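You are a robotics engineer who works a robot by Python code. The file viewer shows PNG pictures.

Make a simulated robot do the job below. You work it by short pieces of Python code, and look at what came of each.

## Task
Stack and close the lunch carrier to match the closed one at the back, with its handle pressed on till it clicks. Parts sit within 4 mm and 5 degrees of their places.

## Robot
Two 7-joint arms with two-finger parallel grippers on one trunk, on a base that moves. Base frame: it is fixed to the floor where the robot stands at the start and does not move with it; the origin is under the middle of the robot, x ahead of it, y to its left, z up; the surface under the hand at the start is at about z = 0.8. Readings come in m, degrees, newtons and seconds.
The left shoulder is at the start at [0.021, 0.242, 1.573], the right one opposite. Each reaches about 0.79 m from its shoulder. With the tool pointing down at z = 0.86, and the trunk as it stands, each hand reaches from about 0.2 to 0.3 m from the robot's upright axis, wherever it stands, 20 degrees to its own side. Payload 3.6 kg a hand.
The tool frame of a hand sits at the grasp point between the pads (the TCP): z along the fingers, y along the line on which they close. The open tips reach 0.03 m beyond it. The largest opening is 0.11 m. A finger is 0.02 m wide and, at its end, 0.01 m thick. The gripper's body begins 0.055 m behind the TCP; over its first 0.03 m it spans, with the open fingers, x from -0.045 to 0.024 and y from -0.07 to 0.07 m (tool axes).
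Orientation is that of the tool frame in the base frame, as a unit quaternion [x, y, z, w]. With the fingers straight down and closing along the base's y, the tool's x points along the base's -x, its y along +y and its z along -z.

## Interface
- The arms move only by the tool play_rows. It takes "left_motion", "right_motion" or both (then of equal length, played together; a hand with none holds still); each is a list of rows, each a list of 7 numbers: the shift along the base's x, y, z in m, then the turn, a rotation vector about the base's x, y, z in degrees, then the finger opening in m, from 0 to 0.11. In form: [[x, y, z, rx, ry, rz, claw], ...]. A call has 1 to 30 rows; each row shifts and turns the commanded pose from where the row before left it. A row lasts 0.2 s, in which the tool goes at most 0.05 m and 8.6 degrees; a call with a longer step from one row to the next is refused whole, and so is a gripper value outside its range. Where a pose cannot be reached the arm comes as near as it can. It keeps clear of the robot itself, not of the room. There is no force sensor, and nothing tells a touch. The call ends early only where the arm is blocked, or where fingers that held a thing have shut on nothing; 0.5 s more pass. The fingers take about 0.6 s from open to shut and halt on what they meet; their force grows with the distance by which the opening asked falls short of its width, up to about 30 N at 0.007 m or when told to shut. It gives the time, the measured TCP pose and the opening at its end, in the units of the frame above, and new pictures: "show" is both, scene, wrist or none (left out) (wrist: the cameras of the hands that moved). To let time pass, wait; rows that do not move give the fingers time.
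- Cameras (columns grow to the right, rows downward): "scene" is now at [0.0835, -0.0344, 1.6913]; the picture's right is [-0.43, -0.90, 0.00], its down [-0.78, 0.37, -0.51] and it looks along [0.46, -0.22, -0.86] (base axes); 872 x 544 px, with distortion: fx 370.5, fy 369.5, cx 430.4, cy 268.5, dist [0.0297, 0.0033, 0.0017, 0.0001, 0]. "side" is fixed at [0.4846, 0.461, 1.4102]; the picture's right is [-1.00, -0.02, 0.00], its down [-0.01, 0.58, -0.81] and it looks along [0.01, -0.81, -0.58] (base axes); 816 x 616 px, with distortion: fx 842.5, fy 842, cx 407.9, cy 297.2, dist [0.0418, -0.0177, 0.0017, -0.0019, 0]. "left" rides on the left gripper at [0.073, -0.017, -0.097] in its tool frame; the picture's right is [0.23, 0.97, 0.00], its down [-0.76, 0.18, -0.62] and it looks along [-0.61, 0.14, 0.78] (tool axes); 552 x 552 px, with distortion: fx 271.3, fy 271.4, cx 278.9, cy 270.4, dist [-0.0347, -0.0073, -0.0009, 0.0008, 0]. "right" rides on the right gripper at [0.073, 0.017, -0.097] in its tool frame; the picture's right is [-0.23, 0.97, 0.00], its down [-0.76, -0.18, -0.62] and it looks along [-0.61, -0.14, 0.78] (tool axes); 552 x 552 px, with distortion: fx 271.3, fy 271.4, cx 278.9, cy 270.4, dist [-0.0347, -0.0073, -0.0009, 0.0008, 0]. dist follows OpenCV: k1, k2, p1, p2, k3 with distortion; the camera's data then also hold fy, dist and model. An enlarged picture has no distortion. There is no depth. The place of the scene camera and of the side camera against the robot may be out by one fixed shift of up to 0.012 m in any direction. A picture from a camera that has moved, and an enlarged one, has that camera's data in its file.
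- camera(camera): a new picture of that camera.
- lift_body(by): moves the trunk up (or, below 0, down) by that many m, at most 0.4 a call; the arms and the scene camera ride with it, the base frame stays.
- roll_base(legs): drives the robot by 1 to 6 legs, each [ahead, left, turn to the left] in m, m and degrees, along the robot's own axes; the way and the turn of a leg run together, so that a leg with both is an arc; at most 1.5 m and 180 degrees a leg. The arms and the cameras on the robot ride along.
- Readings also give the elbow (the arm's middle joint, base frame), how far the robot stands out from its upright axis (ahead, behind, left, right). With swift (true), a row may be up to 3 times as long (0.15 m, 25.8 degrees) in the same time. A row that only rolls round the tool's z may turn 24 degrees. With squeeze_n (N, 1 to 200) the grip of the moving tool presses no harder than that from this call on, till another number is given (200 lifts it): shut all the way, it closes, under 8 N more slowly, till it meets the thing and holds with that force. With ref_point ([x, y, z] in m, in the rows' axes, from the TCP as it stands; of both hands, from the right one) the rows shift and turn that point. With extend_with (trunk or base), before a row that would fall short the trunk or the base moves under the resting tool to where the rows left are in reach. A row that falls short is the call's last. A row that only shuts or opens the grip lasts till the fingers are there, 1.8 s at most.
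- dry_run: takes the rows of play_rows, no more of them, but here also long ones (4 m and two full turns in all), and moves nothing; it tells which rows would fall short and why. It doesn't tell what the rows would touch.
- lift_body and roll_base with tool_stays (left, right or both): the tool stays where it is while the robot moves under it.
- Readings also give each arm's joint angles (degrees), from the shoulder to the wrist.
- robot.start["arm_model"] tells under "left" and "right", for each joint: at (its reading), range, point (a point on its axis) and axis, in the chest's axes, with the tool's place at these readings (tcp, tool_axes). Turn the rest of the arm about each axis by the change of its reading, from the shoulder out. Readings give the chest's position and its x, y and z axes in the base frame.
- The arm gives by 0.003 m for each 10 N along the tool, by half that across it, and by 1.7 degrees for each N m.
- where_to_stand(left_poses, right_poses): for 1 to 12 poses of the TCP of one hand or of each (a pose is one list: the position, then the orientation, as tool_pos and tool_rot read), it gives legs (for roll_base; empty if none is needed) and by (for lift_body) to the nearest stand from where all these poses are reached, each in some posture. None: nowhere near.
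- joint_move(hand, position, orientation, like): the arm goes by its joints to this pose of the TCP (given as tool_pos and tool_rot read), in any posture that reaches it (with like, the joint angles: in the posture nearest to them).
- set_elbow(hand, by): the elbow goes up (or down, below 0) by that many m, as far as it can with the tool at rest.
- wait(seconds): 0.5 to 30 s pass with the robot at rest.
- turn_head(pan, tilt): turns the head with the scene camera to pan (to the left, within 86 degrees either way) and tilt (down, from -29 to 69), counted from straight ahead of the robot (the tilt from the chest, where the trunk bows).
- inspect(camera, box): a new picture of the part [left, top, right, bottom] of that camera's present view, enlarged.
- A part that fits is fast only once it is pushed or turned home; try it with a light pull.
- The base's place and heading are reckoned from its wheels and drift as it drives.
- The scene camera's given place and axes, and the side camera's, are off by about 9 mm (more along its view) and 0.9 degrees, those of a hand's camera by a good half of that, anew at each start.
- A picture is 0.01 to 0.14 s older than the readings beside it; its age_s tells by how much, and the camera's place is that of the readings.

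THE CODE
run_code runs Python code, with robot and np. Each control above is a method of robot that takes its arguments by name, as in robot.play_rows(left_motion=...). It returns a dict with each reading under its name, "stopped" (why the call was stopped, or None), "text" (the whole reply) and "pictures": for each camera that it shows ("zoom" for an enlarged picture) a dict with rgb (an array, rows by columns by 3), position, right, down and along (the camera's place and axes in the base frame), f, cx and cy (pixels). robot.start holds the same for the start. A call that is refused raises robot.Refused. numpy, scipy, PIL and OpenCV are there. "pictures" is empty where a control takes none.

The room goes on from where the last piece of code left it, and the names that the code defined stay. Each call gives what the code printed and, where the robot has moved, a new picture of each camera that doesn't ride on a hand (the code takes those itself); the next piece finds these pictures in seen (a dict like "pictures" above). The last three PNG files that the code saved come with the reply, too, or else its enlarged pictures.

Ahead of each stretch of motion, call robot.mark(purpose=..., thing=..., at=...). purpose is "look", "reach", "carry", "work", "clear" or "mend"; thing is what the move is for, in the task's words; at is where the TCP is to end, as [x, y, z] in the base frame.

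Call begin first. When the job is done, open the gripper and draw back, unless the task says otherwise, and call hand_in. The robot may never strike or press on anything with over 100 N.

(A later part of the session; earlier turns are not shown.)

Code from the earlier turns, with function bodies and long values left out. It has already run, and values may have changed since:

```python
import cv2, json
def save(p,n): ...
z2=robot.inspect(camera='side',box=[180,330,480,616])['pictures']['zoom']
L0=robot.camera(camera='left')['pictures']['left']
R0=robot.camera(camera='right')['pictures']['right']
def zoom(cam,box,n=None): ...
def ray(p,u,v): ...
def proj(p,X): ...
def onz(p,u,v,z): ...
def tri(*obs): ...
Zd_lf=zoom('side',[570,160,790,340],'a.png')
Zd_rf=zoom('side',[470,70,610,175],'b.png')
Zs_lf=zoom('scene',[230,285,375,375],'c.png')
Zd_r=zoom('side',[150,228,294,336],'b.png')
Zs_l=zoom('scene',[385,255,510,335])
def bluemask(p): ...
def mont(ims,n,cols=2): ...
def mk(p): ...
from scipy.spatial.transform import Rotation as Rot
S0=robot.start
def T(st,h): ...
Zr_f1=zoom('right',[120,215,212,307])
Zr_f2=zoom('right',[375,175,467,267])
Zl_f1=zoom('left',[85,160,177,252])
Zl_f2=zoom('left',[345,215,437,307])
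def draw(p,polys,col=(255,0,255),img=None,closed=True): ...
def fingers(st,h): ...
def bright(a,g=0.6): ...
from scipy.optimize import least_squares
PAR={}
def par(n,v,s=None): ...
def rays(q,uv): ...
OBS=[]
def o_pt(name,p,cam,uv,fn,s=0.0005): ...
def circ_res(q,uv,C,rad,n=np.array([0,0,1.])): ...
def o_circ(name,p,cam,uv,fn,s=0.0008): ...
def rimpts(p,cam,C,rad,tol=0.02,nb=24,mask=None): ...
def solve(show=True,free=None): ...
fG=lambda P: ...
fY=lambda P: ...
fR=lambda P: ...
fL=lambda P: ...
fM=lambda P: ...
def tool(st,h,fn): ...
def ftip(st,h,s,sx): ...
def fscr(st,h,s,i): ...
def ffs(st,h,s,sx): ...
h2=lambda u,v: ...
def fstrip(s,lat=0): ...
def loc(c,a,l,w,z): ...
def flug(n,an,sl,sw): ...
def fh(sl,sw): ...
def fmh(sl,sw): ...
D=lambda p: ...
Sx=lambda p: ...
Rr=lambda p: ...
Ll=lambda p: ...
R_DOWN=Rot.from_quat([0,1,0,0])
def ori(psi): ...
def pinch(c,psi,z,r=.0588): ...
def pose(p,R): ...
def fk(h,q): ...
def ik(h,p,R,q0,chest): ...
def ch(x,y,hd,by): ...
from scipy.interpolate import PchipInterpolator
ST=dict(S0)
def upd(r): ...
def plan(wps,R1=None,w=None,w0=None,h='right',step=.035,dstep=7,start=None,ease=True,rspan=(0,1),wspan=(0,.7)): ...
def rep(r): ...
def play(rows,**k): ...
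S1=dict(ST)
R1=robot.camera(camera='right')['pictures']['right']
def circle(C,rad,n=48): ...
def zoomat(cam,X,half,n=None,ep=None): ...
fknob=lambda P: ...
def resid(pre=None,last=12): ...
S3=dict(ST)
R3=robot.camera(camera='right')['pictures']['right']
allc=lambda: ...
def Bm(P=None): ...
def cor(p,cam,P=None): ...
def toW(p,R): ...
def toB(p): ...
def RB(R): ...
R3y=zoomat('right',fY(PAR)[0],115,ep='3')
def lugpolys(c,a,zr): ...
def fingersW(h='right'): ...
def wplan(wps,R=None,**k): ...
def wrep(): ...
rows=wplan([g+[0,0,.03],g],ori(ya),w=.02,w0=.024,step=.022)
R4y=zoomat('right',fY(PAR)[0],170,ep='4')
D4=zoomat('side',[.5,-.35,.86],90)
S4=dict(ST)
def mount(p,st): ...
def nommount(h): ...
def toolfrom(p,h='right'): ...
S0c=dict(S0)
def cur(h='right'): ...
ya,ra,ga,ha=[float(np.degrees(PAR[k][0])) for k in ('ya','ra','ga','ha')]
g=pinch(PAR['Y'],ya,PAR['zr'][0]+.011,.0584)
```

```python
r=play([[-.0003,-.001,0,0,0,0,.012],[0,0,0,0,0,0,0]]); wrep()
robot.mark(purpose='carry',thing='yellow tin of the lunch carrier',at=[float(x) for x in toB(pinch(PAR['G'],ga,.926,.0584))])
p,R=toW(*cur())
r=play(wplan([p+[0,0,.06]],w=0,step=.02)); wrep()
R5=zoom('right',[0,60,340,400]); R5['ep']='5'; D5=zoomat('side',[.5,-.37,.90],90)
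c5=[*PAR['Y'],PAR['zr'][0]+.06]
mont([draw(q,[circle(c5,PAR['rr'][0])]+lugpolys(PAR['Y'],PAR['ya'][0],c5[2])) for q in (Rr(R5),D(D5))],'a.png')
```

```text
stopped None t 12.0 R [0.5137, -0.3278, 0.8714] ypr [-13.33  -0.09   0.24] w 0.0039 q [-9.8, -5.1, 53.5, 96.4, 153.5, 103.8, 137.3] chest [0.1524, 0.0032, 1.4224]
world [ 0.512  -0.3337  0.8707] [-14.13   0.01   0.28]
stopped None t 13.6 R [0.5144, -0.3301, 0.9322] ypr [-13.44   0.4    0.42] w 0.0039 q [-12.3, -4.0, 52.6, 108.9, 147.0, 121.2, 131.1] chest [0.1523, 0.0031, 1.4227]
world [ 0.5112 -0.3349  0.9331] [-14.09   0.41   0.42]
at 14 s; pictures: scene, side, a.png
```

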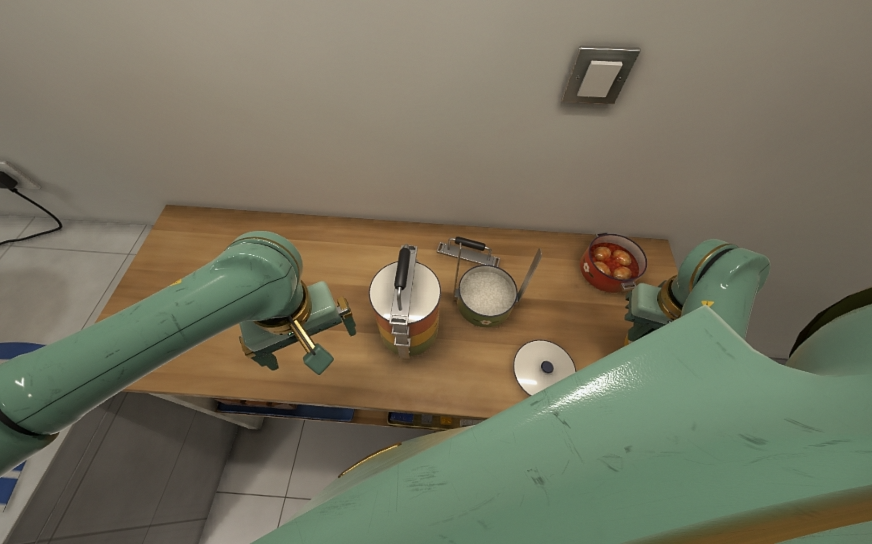

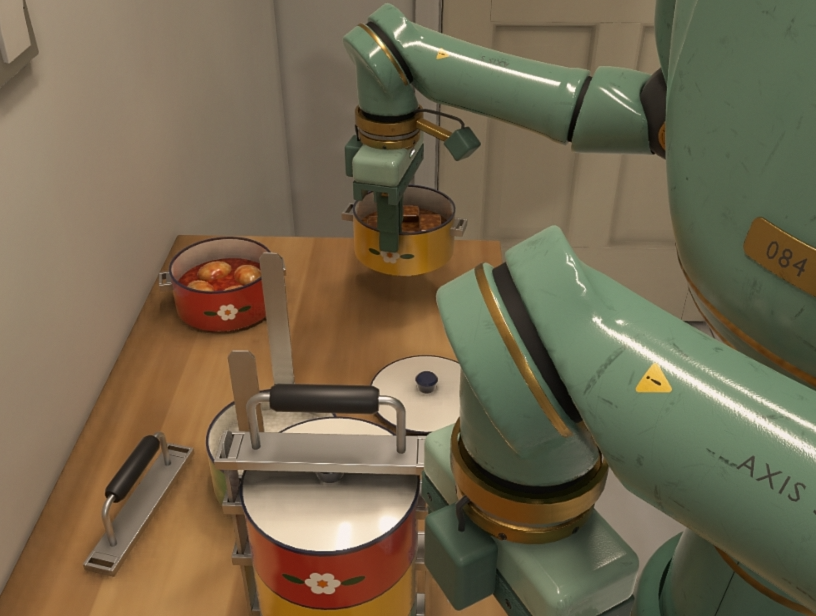

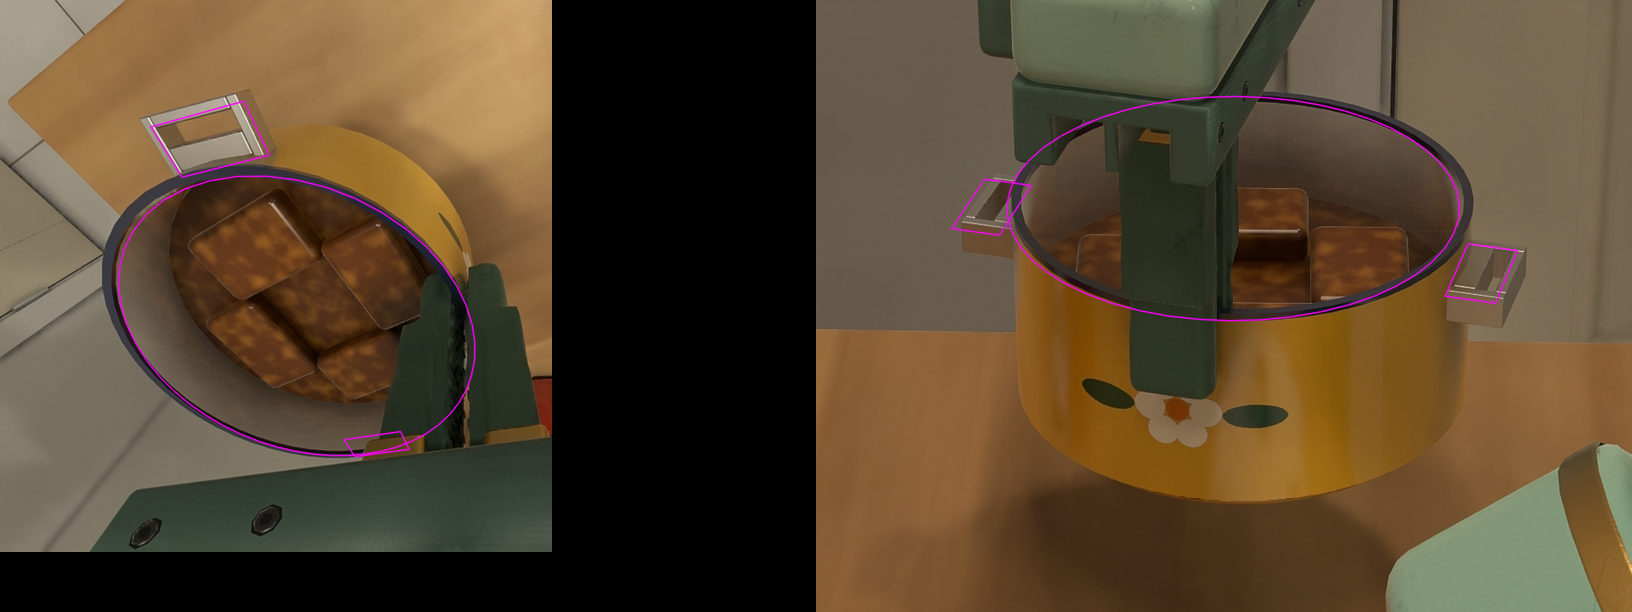

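```python
def fitobj(c0,R0_,circs,pts,rad=None,prior=None):
    rad=rad or PAR['rr'][0]
    def f(x):
        R=Rot.from_rotvec(x[3:])*R0_; c=x[:3]; o=[]
        for q,uv in circs: o.append(circ_res(q,uv,c,rad,R.apply([0,0,1.]))/.0008)
        for q,uv,L in pts:
            X=c+R.apply(L); o.append((proj(q,X)[0]-uv)*((X-q['position'])@q['along'])/q['f']/.0004)
        o.append(x[3:]/(prior or .1))
        return np.concatenate(o)
    r=least_squares(f,np.r_[c0,0,0,0],x_scale=.01,loss='soft_l1'); R=Rot.from_rotvec(r.x[3:])*R0_
    print('obj',r.x[:3],np.round(R.as_euler('ZYX',degrees=True),2),'rms',round(float(np.sqrt(np.mean(r.fun**2))),2)); return r.x[:3],R
LG=lambda sl,sw:np.array([sl*PAR['lug'][0],sw*PAR['lug'][1],PAR['lug'][2]])
Rz=lambda a:Rot.from_euler('z',a,degrees=True)
uvR=rimpts(R5,'right',c5,.0588,tol=.01); uvD=rimpts(D5,'side',c5,.0588,tol=.01)
ptsR=[(Rr(R5),(141,118),LG(-1,-1)),(Rr(R5),(236,93),LG(-1,1))]
ptsD=[(D(D5),(711,249),LG(-1,-1)),(D(D5),(690,300),LG(-1,1)),(D(D5),(145,223),LG(1,1)),(D(D5),(177,177),LG(1,-1))]
tp,tR=toW(*cur())
for cs,ps in (([(Rr(R5),uvR)],ptsR),([(D(D5),uvD)],ptsD),([(Rr(R5),uvR),(D(D5),uvD)],ptsR+ptsD)):
    c,R=fitobj(c5,Rz(ya),cs,ps); print('  in tool',tR.inv().apply(c-tp),np.round((R_DOWN*tR.inv()*R).as_euler('ZYX',degrees=True),2))
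hold=(tR.inv().apply(c-tp),tR.inv()*R)
def toolfor(c,R): Rt=R*hold[1].inv(); return np.array(c)-Rt.apply(hold[0]),Rt
zs=PAR['st'][1]
pe,Re=toolfor([*PAR['G'],zs+.019+.012],Rz(ga)); print(pe)
rows=wplan([[.505,-.30,1.03],[.512,-.245,1.10],[.53,-.16,1.108],pe+[-.002,-.012,.05],pe+[0,0,.03],pe],Re,w=0,step=.035,rspan=(.05,.8))
print(len(rows),robot.dry_run(right_motion=rows)['text'])
def sim(rows):
    p,R=toW(*cur()); out=[]
    for r_ in rows:
        p=p+Bm()[0]@r_[:3]; R=Rot.from_rotvec(Bm()[0]@r_[3:6],degrees=True)*R; out.append((p,R))
    return out
for p,R in sim(rows):
    c=p+R.apply(hold[0]); print(p,'tin',c,'bottom-top %.3f'%(c[2]-.061-zs),'d strip %.3f'%(np.linalg.norm(c[:2]-fstrip(-1)(PAR)[:2])-.06),round((R*hold[1]).as_euler('ZYX',degrees=True)[0],1))
```

```text
obj [ 0.4964 -0.3922  0.9206] [-15.27   0.19   0.82] rms 0.19
  in tool [ 0.0004 -0.0593  0.012 ] [-1.18 -0.23  0.41]
obj [ 0.4961 -0.3897  0.9216] [-14.4   -0.1    0.98] rms 0.67
  in tool [ 0.0012 -0.0569  0.0111] [-0.31 -0.51  0.57]
obj [ 0.4964 -0.3922  0.9202] [-14.86   0.01   0.67] rms 0.67
  in tool [ 0.0004 -0.0593  0.0125] [-0.77 -0.4   0.26]
[ 0.5523 -0.0817  1.0538]
Traceback (most recent call last):
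  File "code26", line 25, in <module>
    print(len(rows),robot.dry_run(right_motion=rows)['text'])
                    ~~~~~~~~~~~~~^^^^^^^^^^^^^^^^^^^
Refused: the rows must be a list of 1 to 30 entries
at 14 s; pictures: none, as the robot has not moved
```

```python
def plan(wps,R1=None,w=None,w0=None,h='right',step=.035,dstep=7.5,start=None,ease=.5,rspan=(0,1),wspan=(0,.7)):
    p0,Rs=start or cur(h); R1=Rs if R1 is None else R1
    P=np.array([p0]+[np.array(x,float) for x in wps]); d=np.r_[0,np.cumsum(np.linalg.norm(np.diff(P,axis=0),axis=1)+1e-9)]
    sp=PchipInterpolator(d/d[-1],P); rv=(R1*Rs.inv()).as_rotvec(degrees=True)
    w0=w if w0 is None else w0
    for n in range(1,80):
        v=np.ones(n)
        if n>=6: v[0]=v[-1]=.35; v[1]=v[-2]=.7
        elif n>=3: v[0]=v[-1]=.55
        s=np.r_[0,np.cumsum(v)]/v.sum()
        X=sp(s); fr=np.clip((s-rspan[0])/(rspan[1]-rspan[0]),0,1)
        if np.linalg.norm(np.diff(X,axis=0),axis=1).max()<=step and np.diff(fr).max()*np.linalg.norm(rv)<=dstep: break
    fw=np.clip((s-wspan[0])/(wspan[1]-wspan[0]),0,1)
    return [[float(x) for x in (*(X[i+1]-X[i]),*(rv*(fr[i+1]-fr[i])),min(.11,w0+(w-w0)*fw[i+1]))] for i in range(n)]
rows=wplan([[.505,-.30,1.03],[.512,-.245,1.098],[.53,-.16,1.108],pe+[-.002,-.012,.05],pe+[0,0,.03],pe],Re,w=0,step=.035,rspan=(.03,.82))
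print(len(rows),robot.dry_run(right_motion=rows)['text'])
def sim(rows):
    p,R=toW(*cur()); out=[]
    for r_ in rows:
        p=p+Bm()[0]@r_[:3]; R=Rot.from_rotvec(Bm()[0]@r_[3:6],degrees=True)*R; out.append((p,R))
    return out
def simtin(rows):
  for p,R in sim(rows):
    c=p+R.apply(hold[0]); print(p,'tin',c,'bottom-top %.3f'%(c[2]-.061-zs),'d strip %.3f'%(np.linalg.norm(c[:2]-fstrip(-1)(PAR)[:2])-.06),round((R*hold[1]).as_euler('ZYX',degrees=True)[0],1))
simtin(rows)
```

```text
20 every row is in reach
[ 0.5102 -0.3334  0.941 ] tin [ 0.4954 -0.3907  0.9281] bottom-top -0.144 d strip 0.206 -14.9
[ 0.5085 -0.3296  0.9565] tin [ 0.4973 -0.3878  0.9437] bottom-top -0.128 d strip 0.203 -11.2
[ 0.5067 -0.3229  0.978 ] tin [ 0.5029 -0.3821  0.9652] bottom-top -0.106 d strip 0.195 -3.9
[ 0.5055 -0.3149  0.9987] tin [ 0.5093 -0.374   0.9859] bottom-top -0.086 d strip 0.185 3.3
[ 0.505  -0.3058  1.0185] tin [ 0.5162 -0.364   1.0057] bottom-top -0.066 d strip 0.173 10.5
[ 0.5051 -0.2959  1.0377] tin [ 0.5236 -0.3523  1.0251] bottom-top -0.047 d strip 0.160 17.8
[ 0.5063 -0.284   1.0589] tin [ 0.5317 -0.3375  1.0463] bottom-top -0.025 d strip 0.143 25.0
[ 0.5082 -0.27    1.079 ] tin [ 0.5402 -0.3199  1.0665] bottom-top -0.005 d strip 0.123 32.3
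[ 0.5106 -0.2544  1.0937] tin [ 0.5486 -0.2999  1.0812] bottom-top 0.010 d strip 0.102 39.5
[ 0.5133 -0.2372  1.0999] tin [ 0.5567 -0.2776  1.0874] bottom-top 0.016 d strip 0.078 46.8
[ 0.5171 -0.2167  1.1036] tin [ 0.5653 -0.2512  1.0912] bottom-top 0.020 d strip 0.050 54.0
[ 0.5219 -0.194   1.1063] tin [ 0.5741 -0.2223  1.094 ] bottom-top 0.022 d strip 0.020 61.3
[ 0.5272 -0.1712  1.1078] tin [ 0.5826 -0.1926  1.0955] bottom-top 0.024 d strip -0.010 68.5
[ 0.533  -0.1491  1.1079] tin [ 0.5907 -0.1634  1.0957] bottom-top 0.024 d strip -0.037 75.8
[ 0.5406 -0.1257  1.1071] tin [ 0.5996 -0.1326  1.0949] bottom-top 0.023 d strip -0.039 83.0
[ 0.5476 -0.1044  1.1054] tin [ 0.607  -0.1054  1.0933] bottom-top 0.022 d strip -0.015 88.7
[ 0.5513 -0.0883  1.0996] tin [ 0.6107 -0.0893  1.0874] bottom-top 0.016 d strip 0.001 88.7
[ 0.5523 -0.0817  1.0775] tin [ 0.6117 -0.0827  1.0653] bottom-top -0.006 d strip 0.008 88.7
[ 0.5523 -0.0817  1.062 ] tin [ 0.6117 -0.0827  1.0498] bottom-top -0.022 d strip 0.008 88.7
[ 0.5523 -0.0817  1.0538] tin [ 0.6117 -0.0827  1.0416] bottom-top -0.030 d strip 0.008 88.7
at 14 s; pictures: scene, side
```

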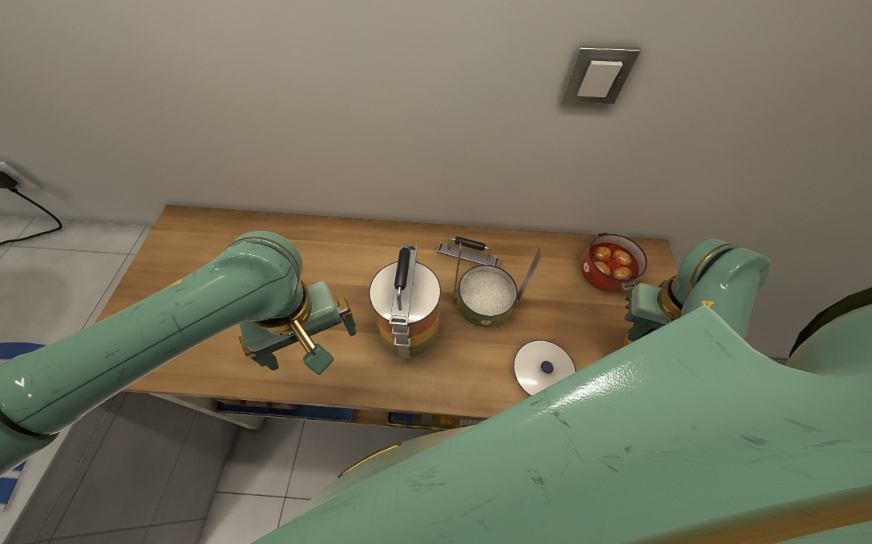

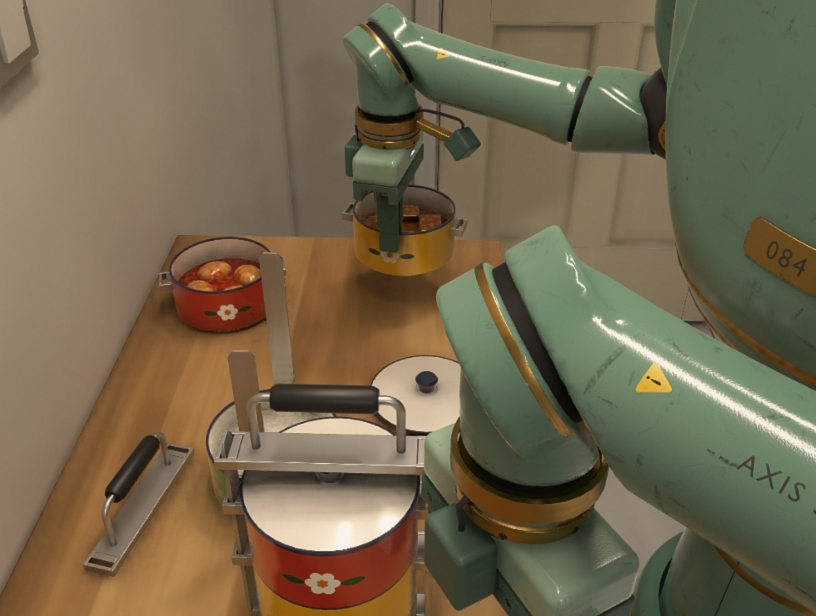

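```python
def slowtail(rows,k):
    out=rows[:-k]
    for r_ in rows[-k:-1]: hh=[x/2 for x in r_[:6]]+[r_[6]]; out=out+[hh,hh]
    return out+[rows[-1]]
r=play(slowtail(rows,4)); wrep()
def strippolys():
    out=[]
    for s in (1,-1):
        out.append(np.array([loc(PAR['G'],PAR['ga'][0],s*PAR['st'][0],w,PAR['st'][1]+z) for w,z in ((-.01,-.03),(-.01,-.005),(-.006,0),(.006,0),(.01,-.005),(.01,-.03))]))
    return out
def objnow():
    p,R=toW(*cur()); return p+R.apply(hold[0]),R*hold[1]
def tinpolys(c,R):
    return [c+R.apply(circle([0,0,0],PAR['rr'][0]))]+[c+R.apply(P) for P in lugpolys([0,0],0,0)]
def look(ep,polyfn=tinpolys,dz=.01):
    c,R=objnow(); print('held',c,np.round(R.as_euler('ZYX',degrees=True),2),'G',PAR['G'],round(np.degrees(PAR['ga'][0]),2))
    sm=np.array(fstrip(-1)(PAR))+[0,0,dz]; sp=np.array(fstrip(1)(PAR))+[0,0,dz]
    V=dict(rm=zoomat('right',sm,55,ep=ep),r=zoom('right',[0,60,340,400]),dp=zoomat('side',sp,68),sp=zoomat('scene',sp,73,ep=ep),sm=zoomat('scene',sm,73,ep=ep))
    V['r']['ep']=ep
    P=polyfn(c,R)
    f=lambda q:draw(q,strippolys(),(0,255,0),draw(q,P))
    mont([V['rm']['rgb'],f(Rr(V['rm'])),f(Rr(V['r']))],'a.png',3)
    mont([V['dp']['rgb'],f(D(V['dp'])),f(Sx(V['sp'])),f(Sx(V['sm']))],'b.png',2)
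    return V
V6=look('6')
```

```text
stopped None t 18.6 R [0.5524, -0.0752, 1.0518] ypr [90.16  0.24 -0.08] w 0.0039 q [4.4, 33.1, -17.3, 123.2, 156.5, 146.0, 94.7] chest [0.1533, 0.0021, 1.4224]
world [ 0.553  -0.0827  1.0524] [89.51  0.28 -0.06]
held [ 0.6123 -0.0836  1.04  ] [88.74 -0.13  0.19] G [ 0.6117 -0.0827] 88.73
at 19 s; pictures: scene, side, a.png, b.png
```

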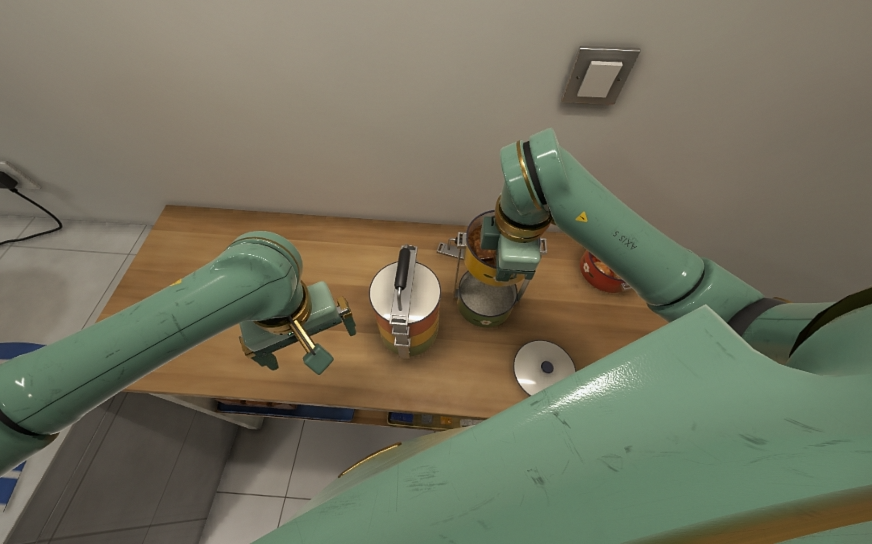

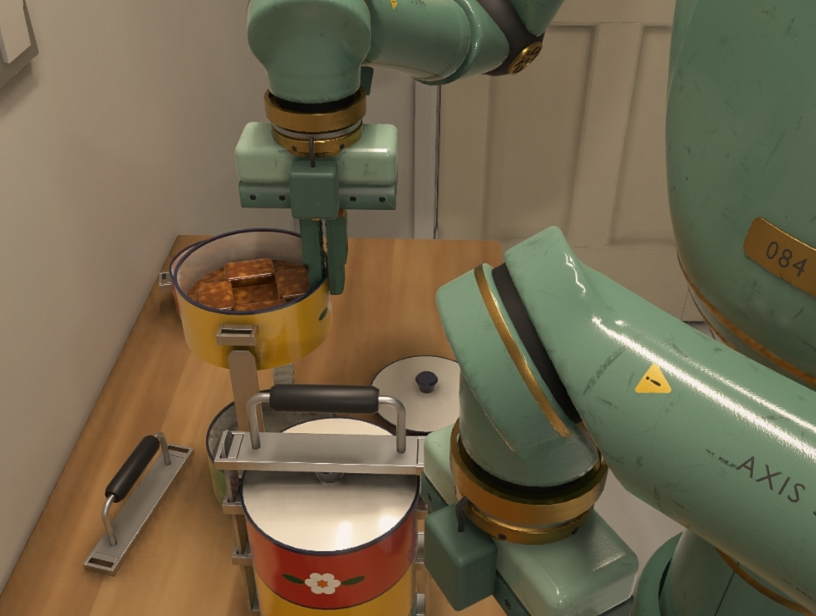

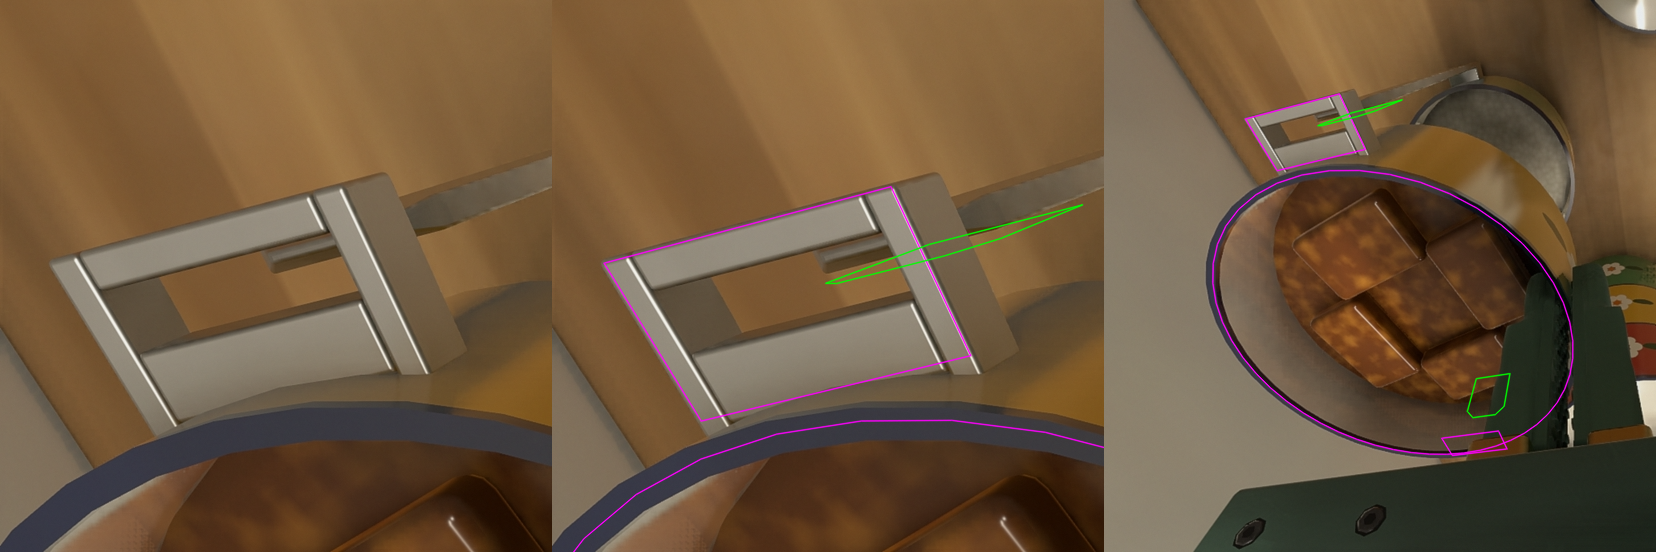

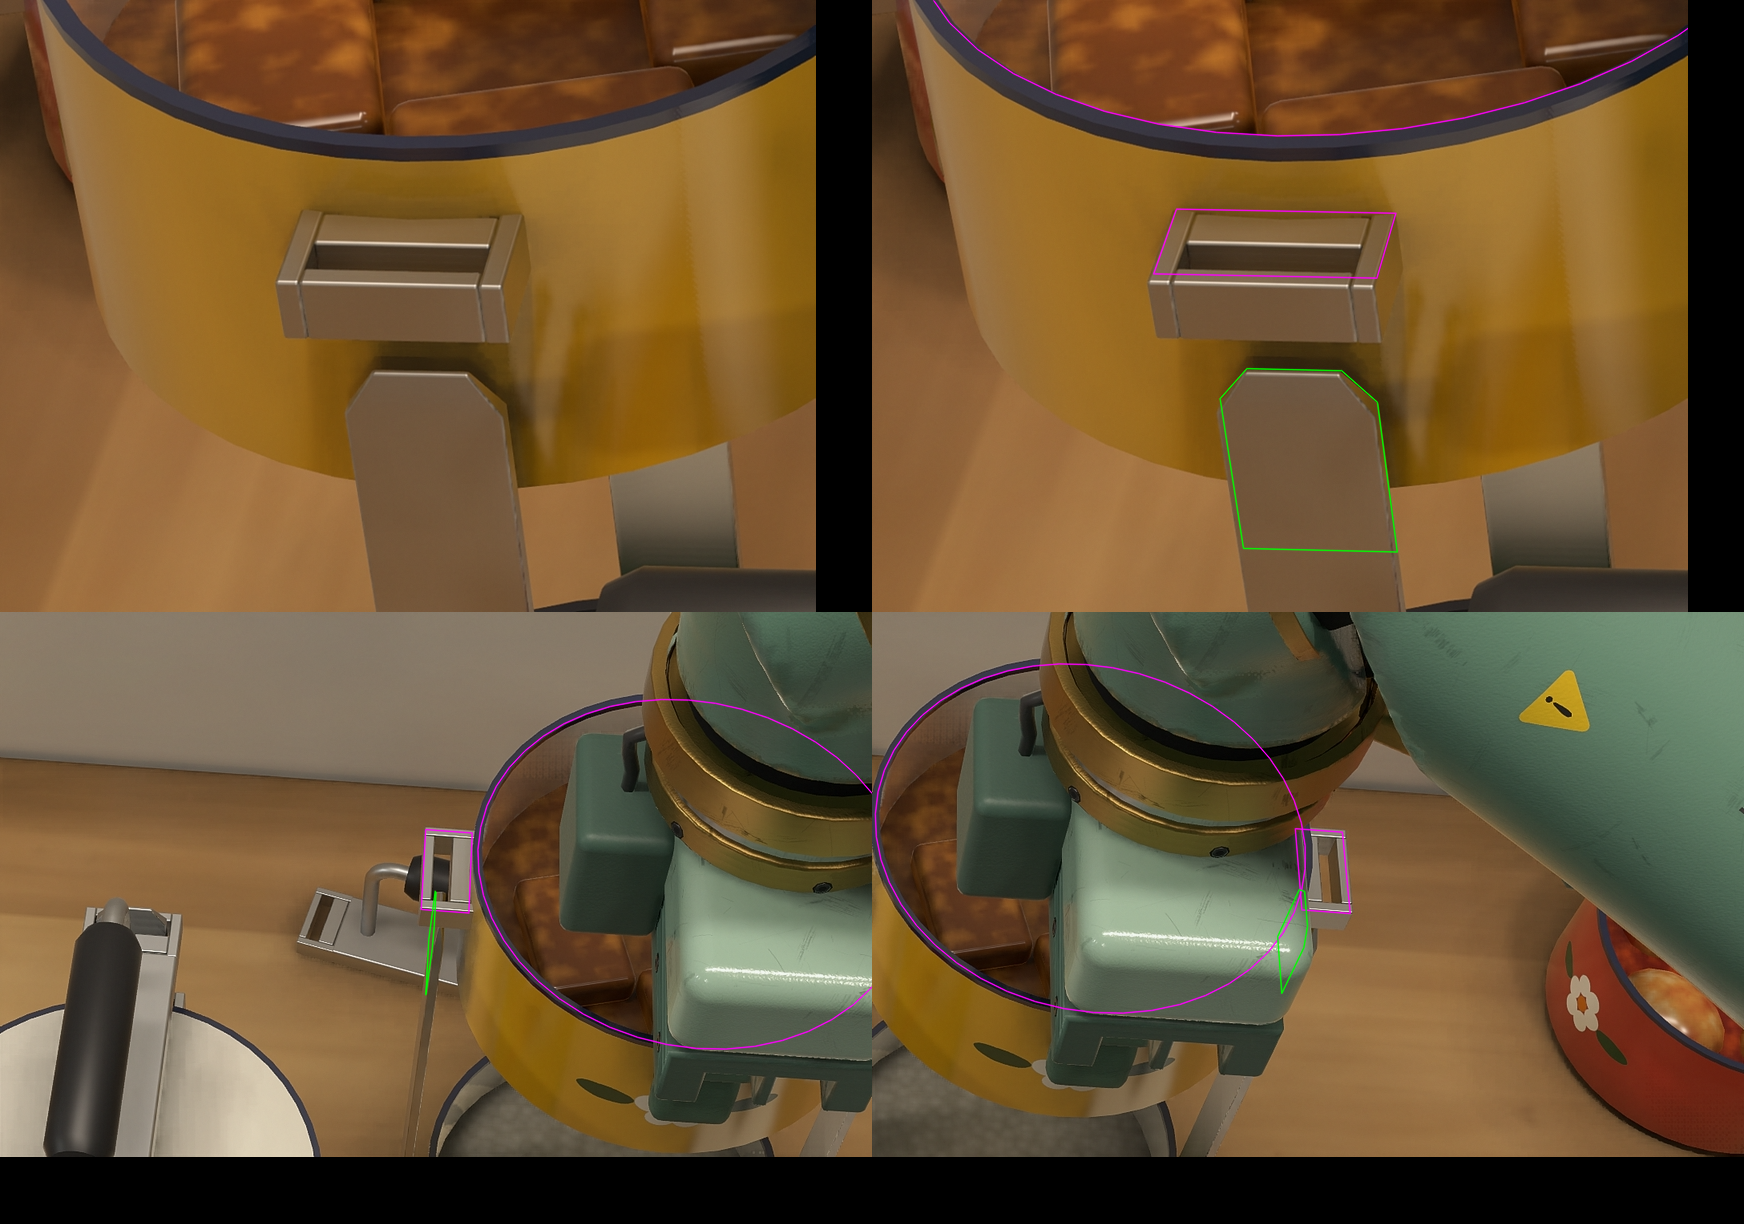

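```python
c,R=objnow(); zl=c[2]+PAR['lug'][2]
q=Rr(V6['rm']); sl=np.array([onz(q,*uv,zl) for uv in [(99,291),(326,231),(360,300),(141,356)]]); print(sl,sl.mean(0))
print('strip top +x corner',onz(q,269,257,zs),onz(q,330,241,zs))
q=D(V6['dp'])
def ony(p,u,v,y): o,d=ray(p,u,v); return o+d*(y-o[1])/d[1]
print('side: lug front',ony(q,389,284,-.0827+.073),ony(q,396,340,-.0827+.073),'strip',ony(q,421,372,-.0827+.0672))
q=Sx(V6['sp']); mont([cv2.resize(V6['sp']['rgb'][190:370,370:520],None,fx=5,fy=5,interpolation=cv2.INTER_CUBIC)],'a.png',1)
```

```text
[[ 0.6218 -0.1543  1.0291]
 [ 0.5997 -0.1538  1.0291]
 [ 0.5998 -0.1484  1.0291]
 [ 0.6217 -0.1489  1.0291]] [ 0.6107 -0.1513  1.0291]
strip top +x corner [ 0.6163 -0.1528  1.0106] [ 0.6096 -0.1527  1.0106]
side: lug front [ 0.6143 -0.0097  1.0284] [ 0.6145 -0.0097  1.0196] strip [ 0.6135 -0.0155  1.0098]
at 19 s; pictures: a.png
```

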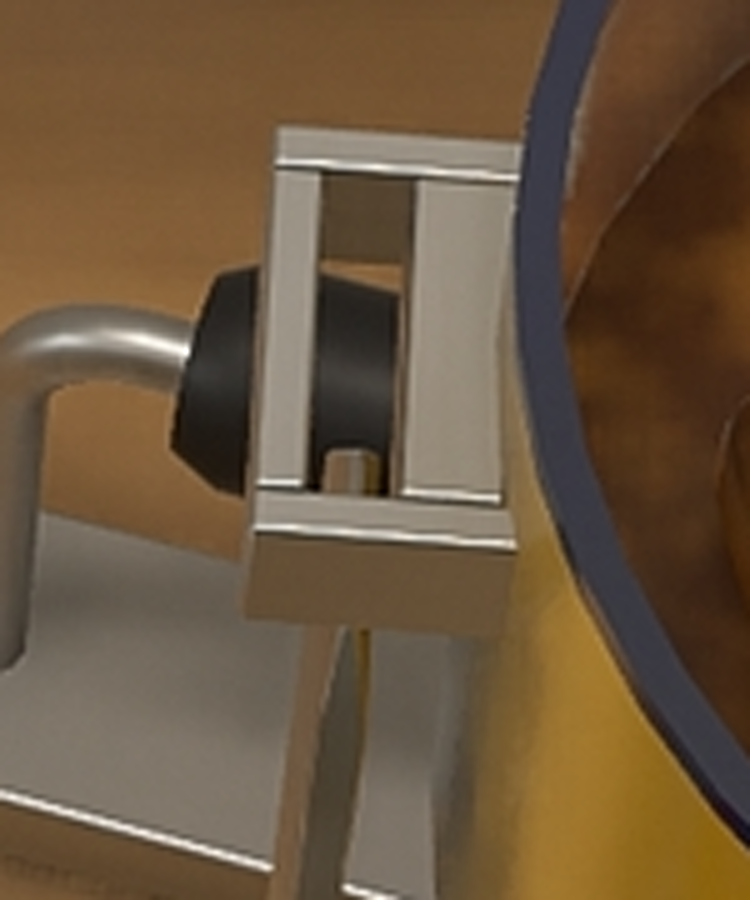

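```python
q=Sx(V6['sp']); f5=lambda u,v:(370+(u+.5)/5-.5,190+(v+.5)/5-.5)
sl=np.mean([onz(q,*f5(*uv),zl) for uv in [(323,175),(415,180),(402,496),(308,490)]],0); sp=onz(q,*f5(352,452),zs); print(sl,sp)
dy=float(np.clip((sp[1]-sl[1]-.0013)/2,-.0015,0)); print(dy)
r=play([[-.0005,dy,-.004,0,0,0,0],[0,0,-.004,0,0,0,0],[0,0,-.004,0,0,0,0],[0,0,-.004,0,0,0,0],[0,0,-.003,0,0,0,0]]); wrep()
V7=look('7',dz=0)
```

```text
[ 0.6144 -0.0157  1.0291] [ 0.6193 -0.0165  1.0106]
-0.0010487431763775445
stopped None t 19.8 R [0.5512, -0.0764, 1.0336] ypr [90.16  0.16 -0.65] w 0.0039 q [1.2, 29.0, -14.7, 121.5, 152.8, 143.4, 91.6] chest [0.1534, 0.002, 1.422]
world [ 0.5508 -0.0823  1.0341] [89.49  0.25 -0.69]
held [ 0.6102 -0.0832  1.0223] [88.73 -0.16 -0.43] G [ 0.6117 -0.0827] 88.73
at 20 s; pictures: scene, side, a.png, b.png
```

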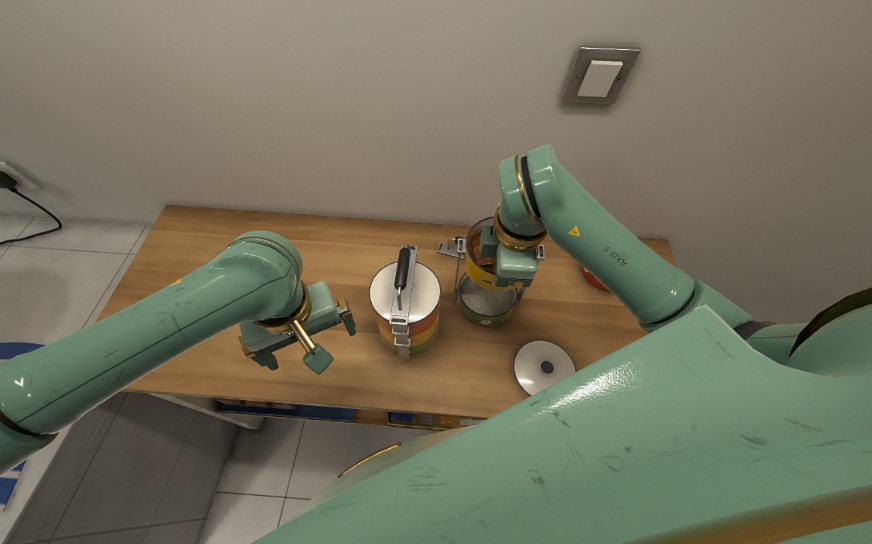

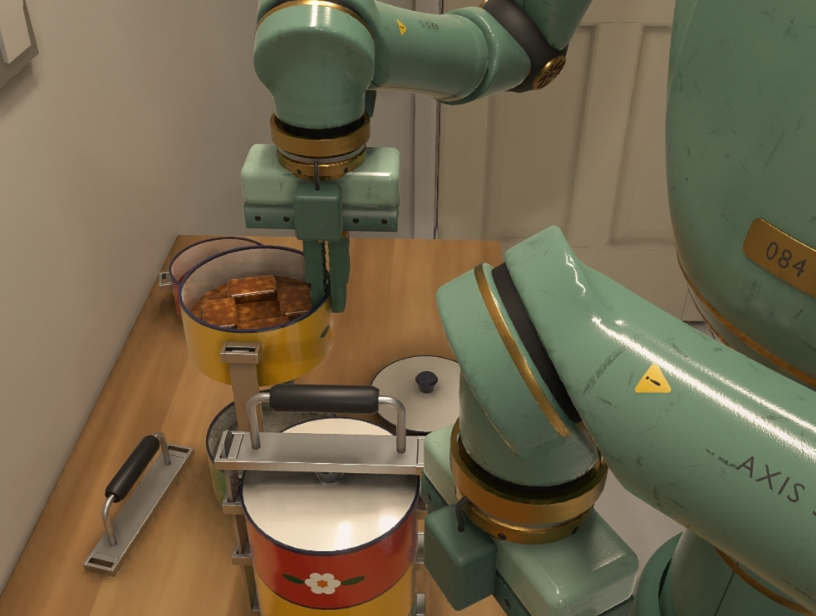

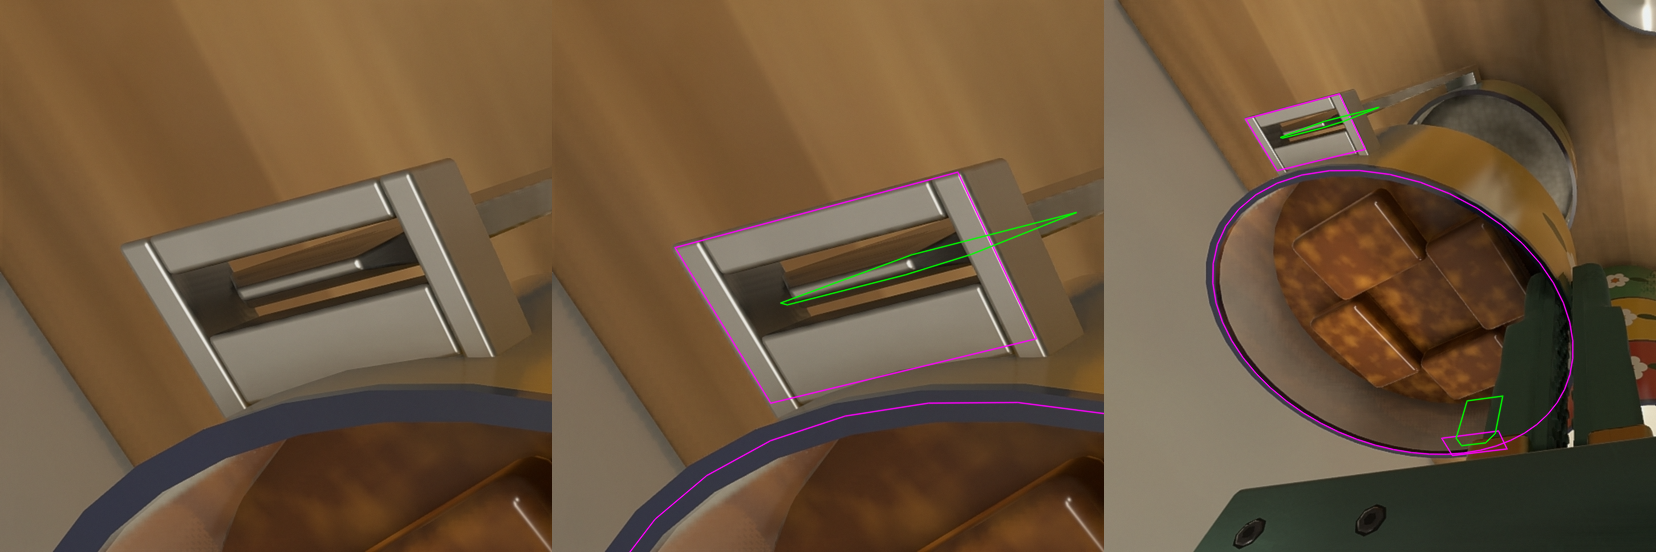

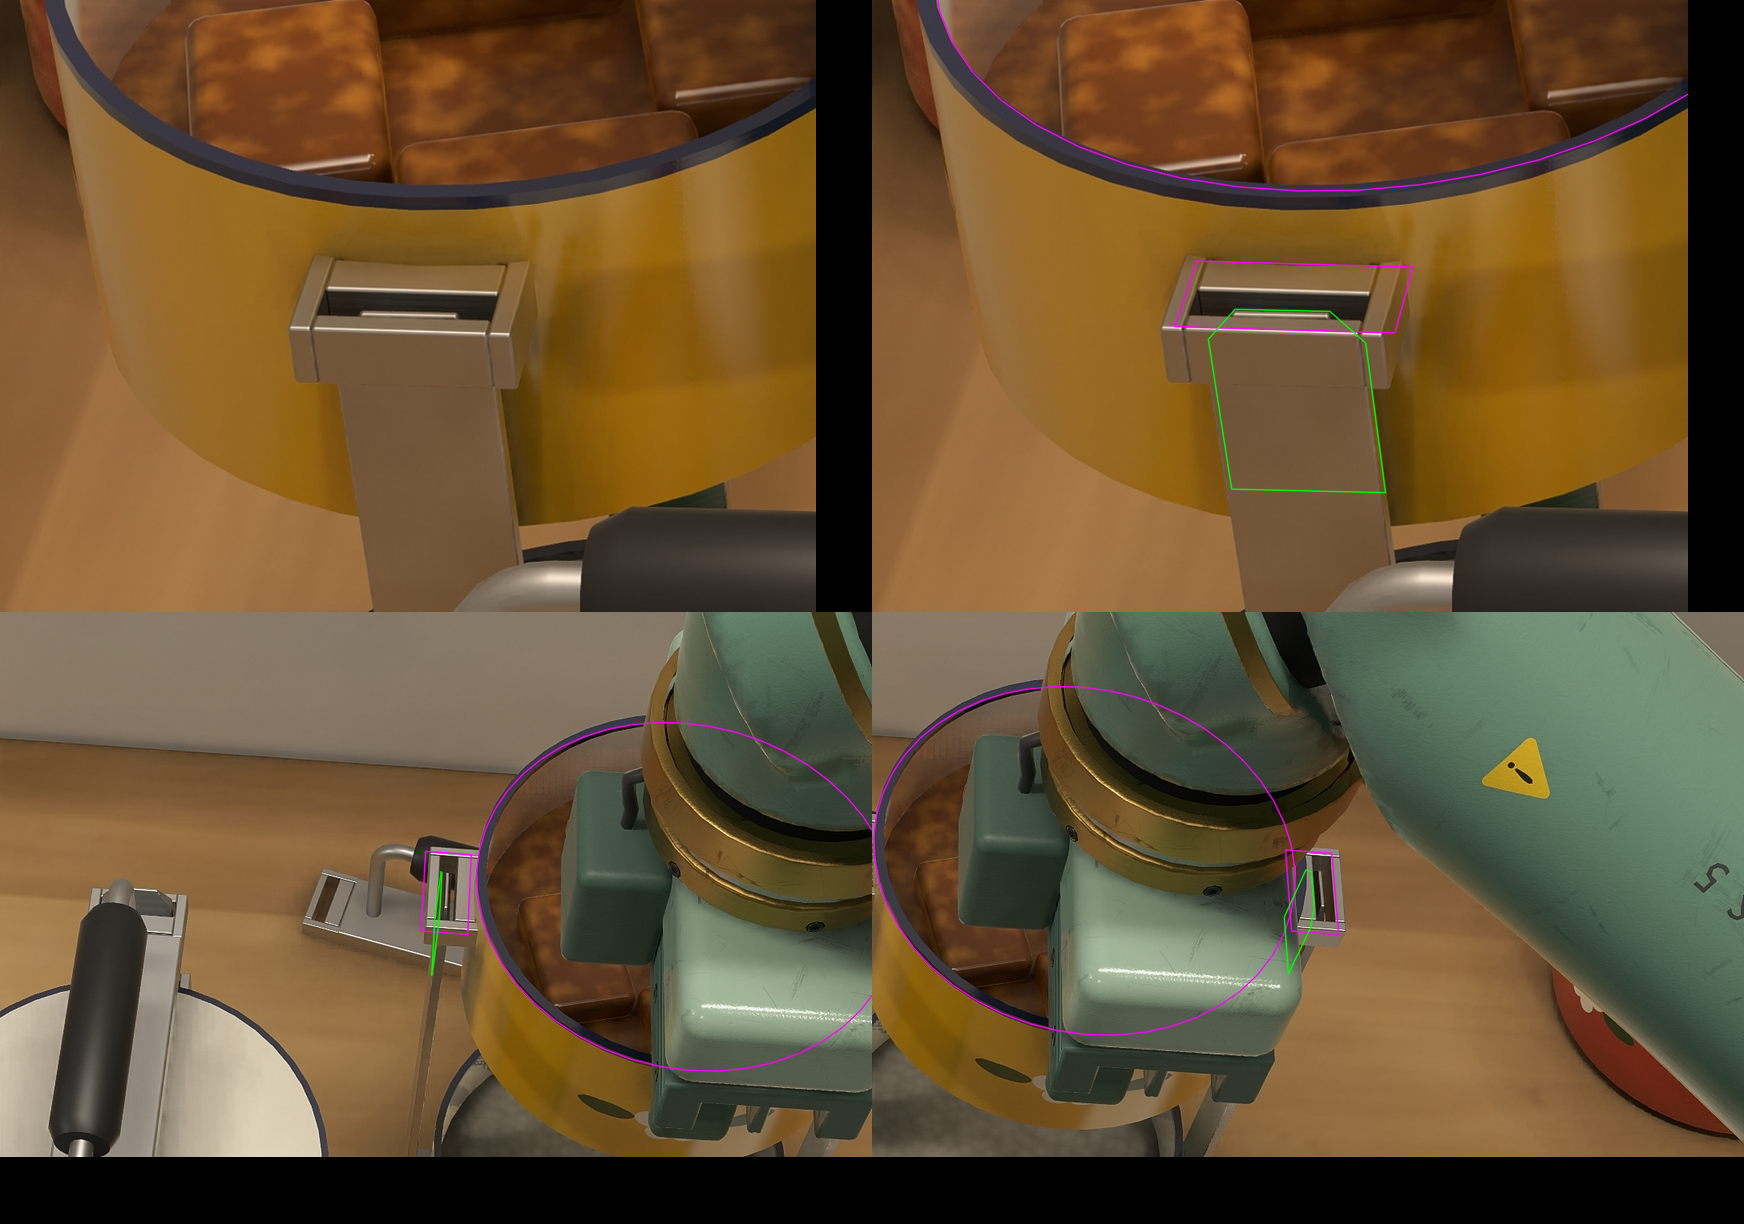

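```python
yf=loc(PAR['M'],PAR['ma'][0],-.07,.0138,0)[1]
zz=[ony(D(z2),*uv,yf)[2] for uv in [(635,497),(637,388),(642,293)]]; print(zz,np.array(zz[:2])-PAR['lug'][2],PAR['M'],PAR['mz'])
pitch=.055
p,R=toW(*cur()); c,_=objnow(); dz=(PAR['zr'][0]+pitch+.001)-1.022; print(dz)
rows=wplan([p+[0,0,dz]],w=0,step=.012)
r=play(rows); wrep(); c,R=objnow(); print(c,R.as_euler('ZYX',degrees=True))
S8=zoomat('scene',[*PAR['G'],.91],80,ep='8'); R8=zoom('right',[0,40,400,440]); R8['ep']='8'; L8=zoomat('left',[*PAR['G'],.88],70,ep='8')
mont([R8['rgb'],L8['rgb']],'a.png'); mont([S8['rgb'],draw(Sx(S8),[circle(*fG(PAR))]+strippolys())],'b.png')
```

```text
[np.float64(0.9043692203951214), np.float64(0.9586803523924836), np.float64(1.0016098946322458)] [0.9153 0.9696] [0.5401 0.0755 0.9716] [1.0014]
-0.10651039646692373
stopped None t 22.3 R [0.5511, -0.0761, 0.928] ypr [90.16  0.16 -0.65] w 0.0039 q [-5.7, 7.2, -1.4, 104.1, 146.1, 119.1, 82.9] chest [0.1535, 0.0021, 1.4224]
world [ 0.5523 -0.0819  0.9282] [89.41  0.2  -0.69]
[ 0.6117 -0.0829  0.9164] [88.6515 -0.2147 -0.4275]
at 22 s; pictures: scene, side, a.png, b.png
```

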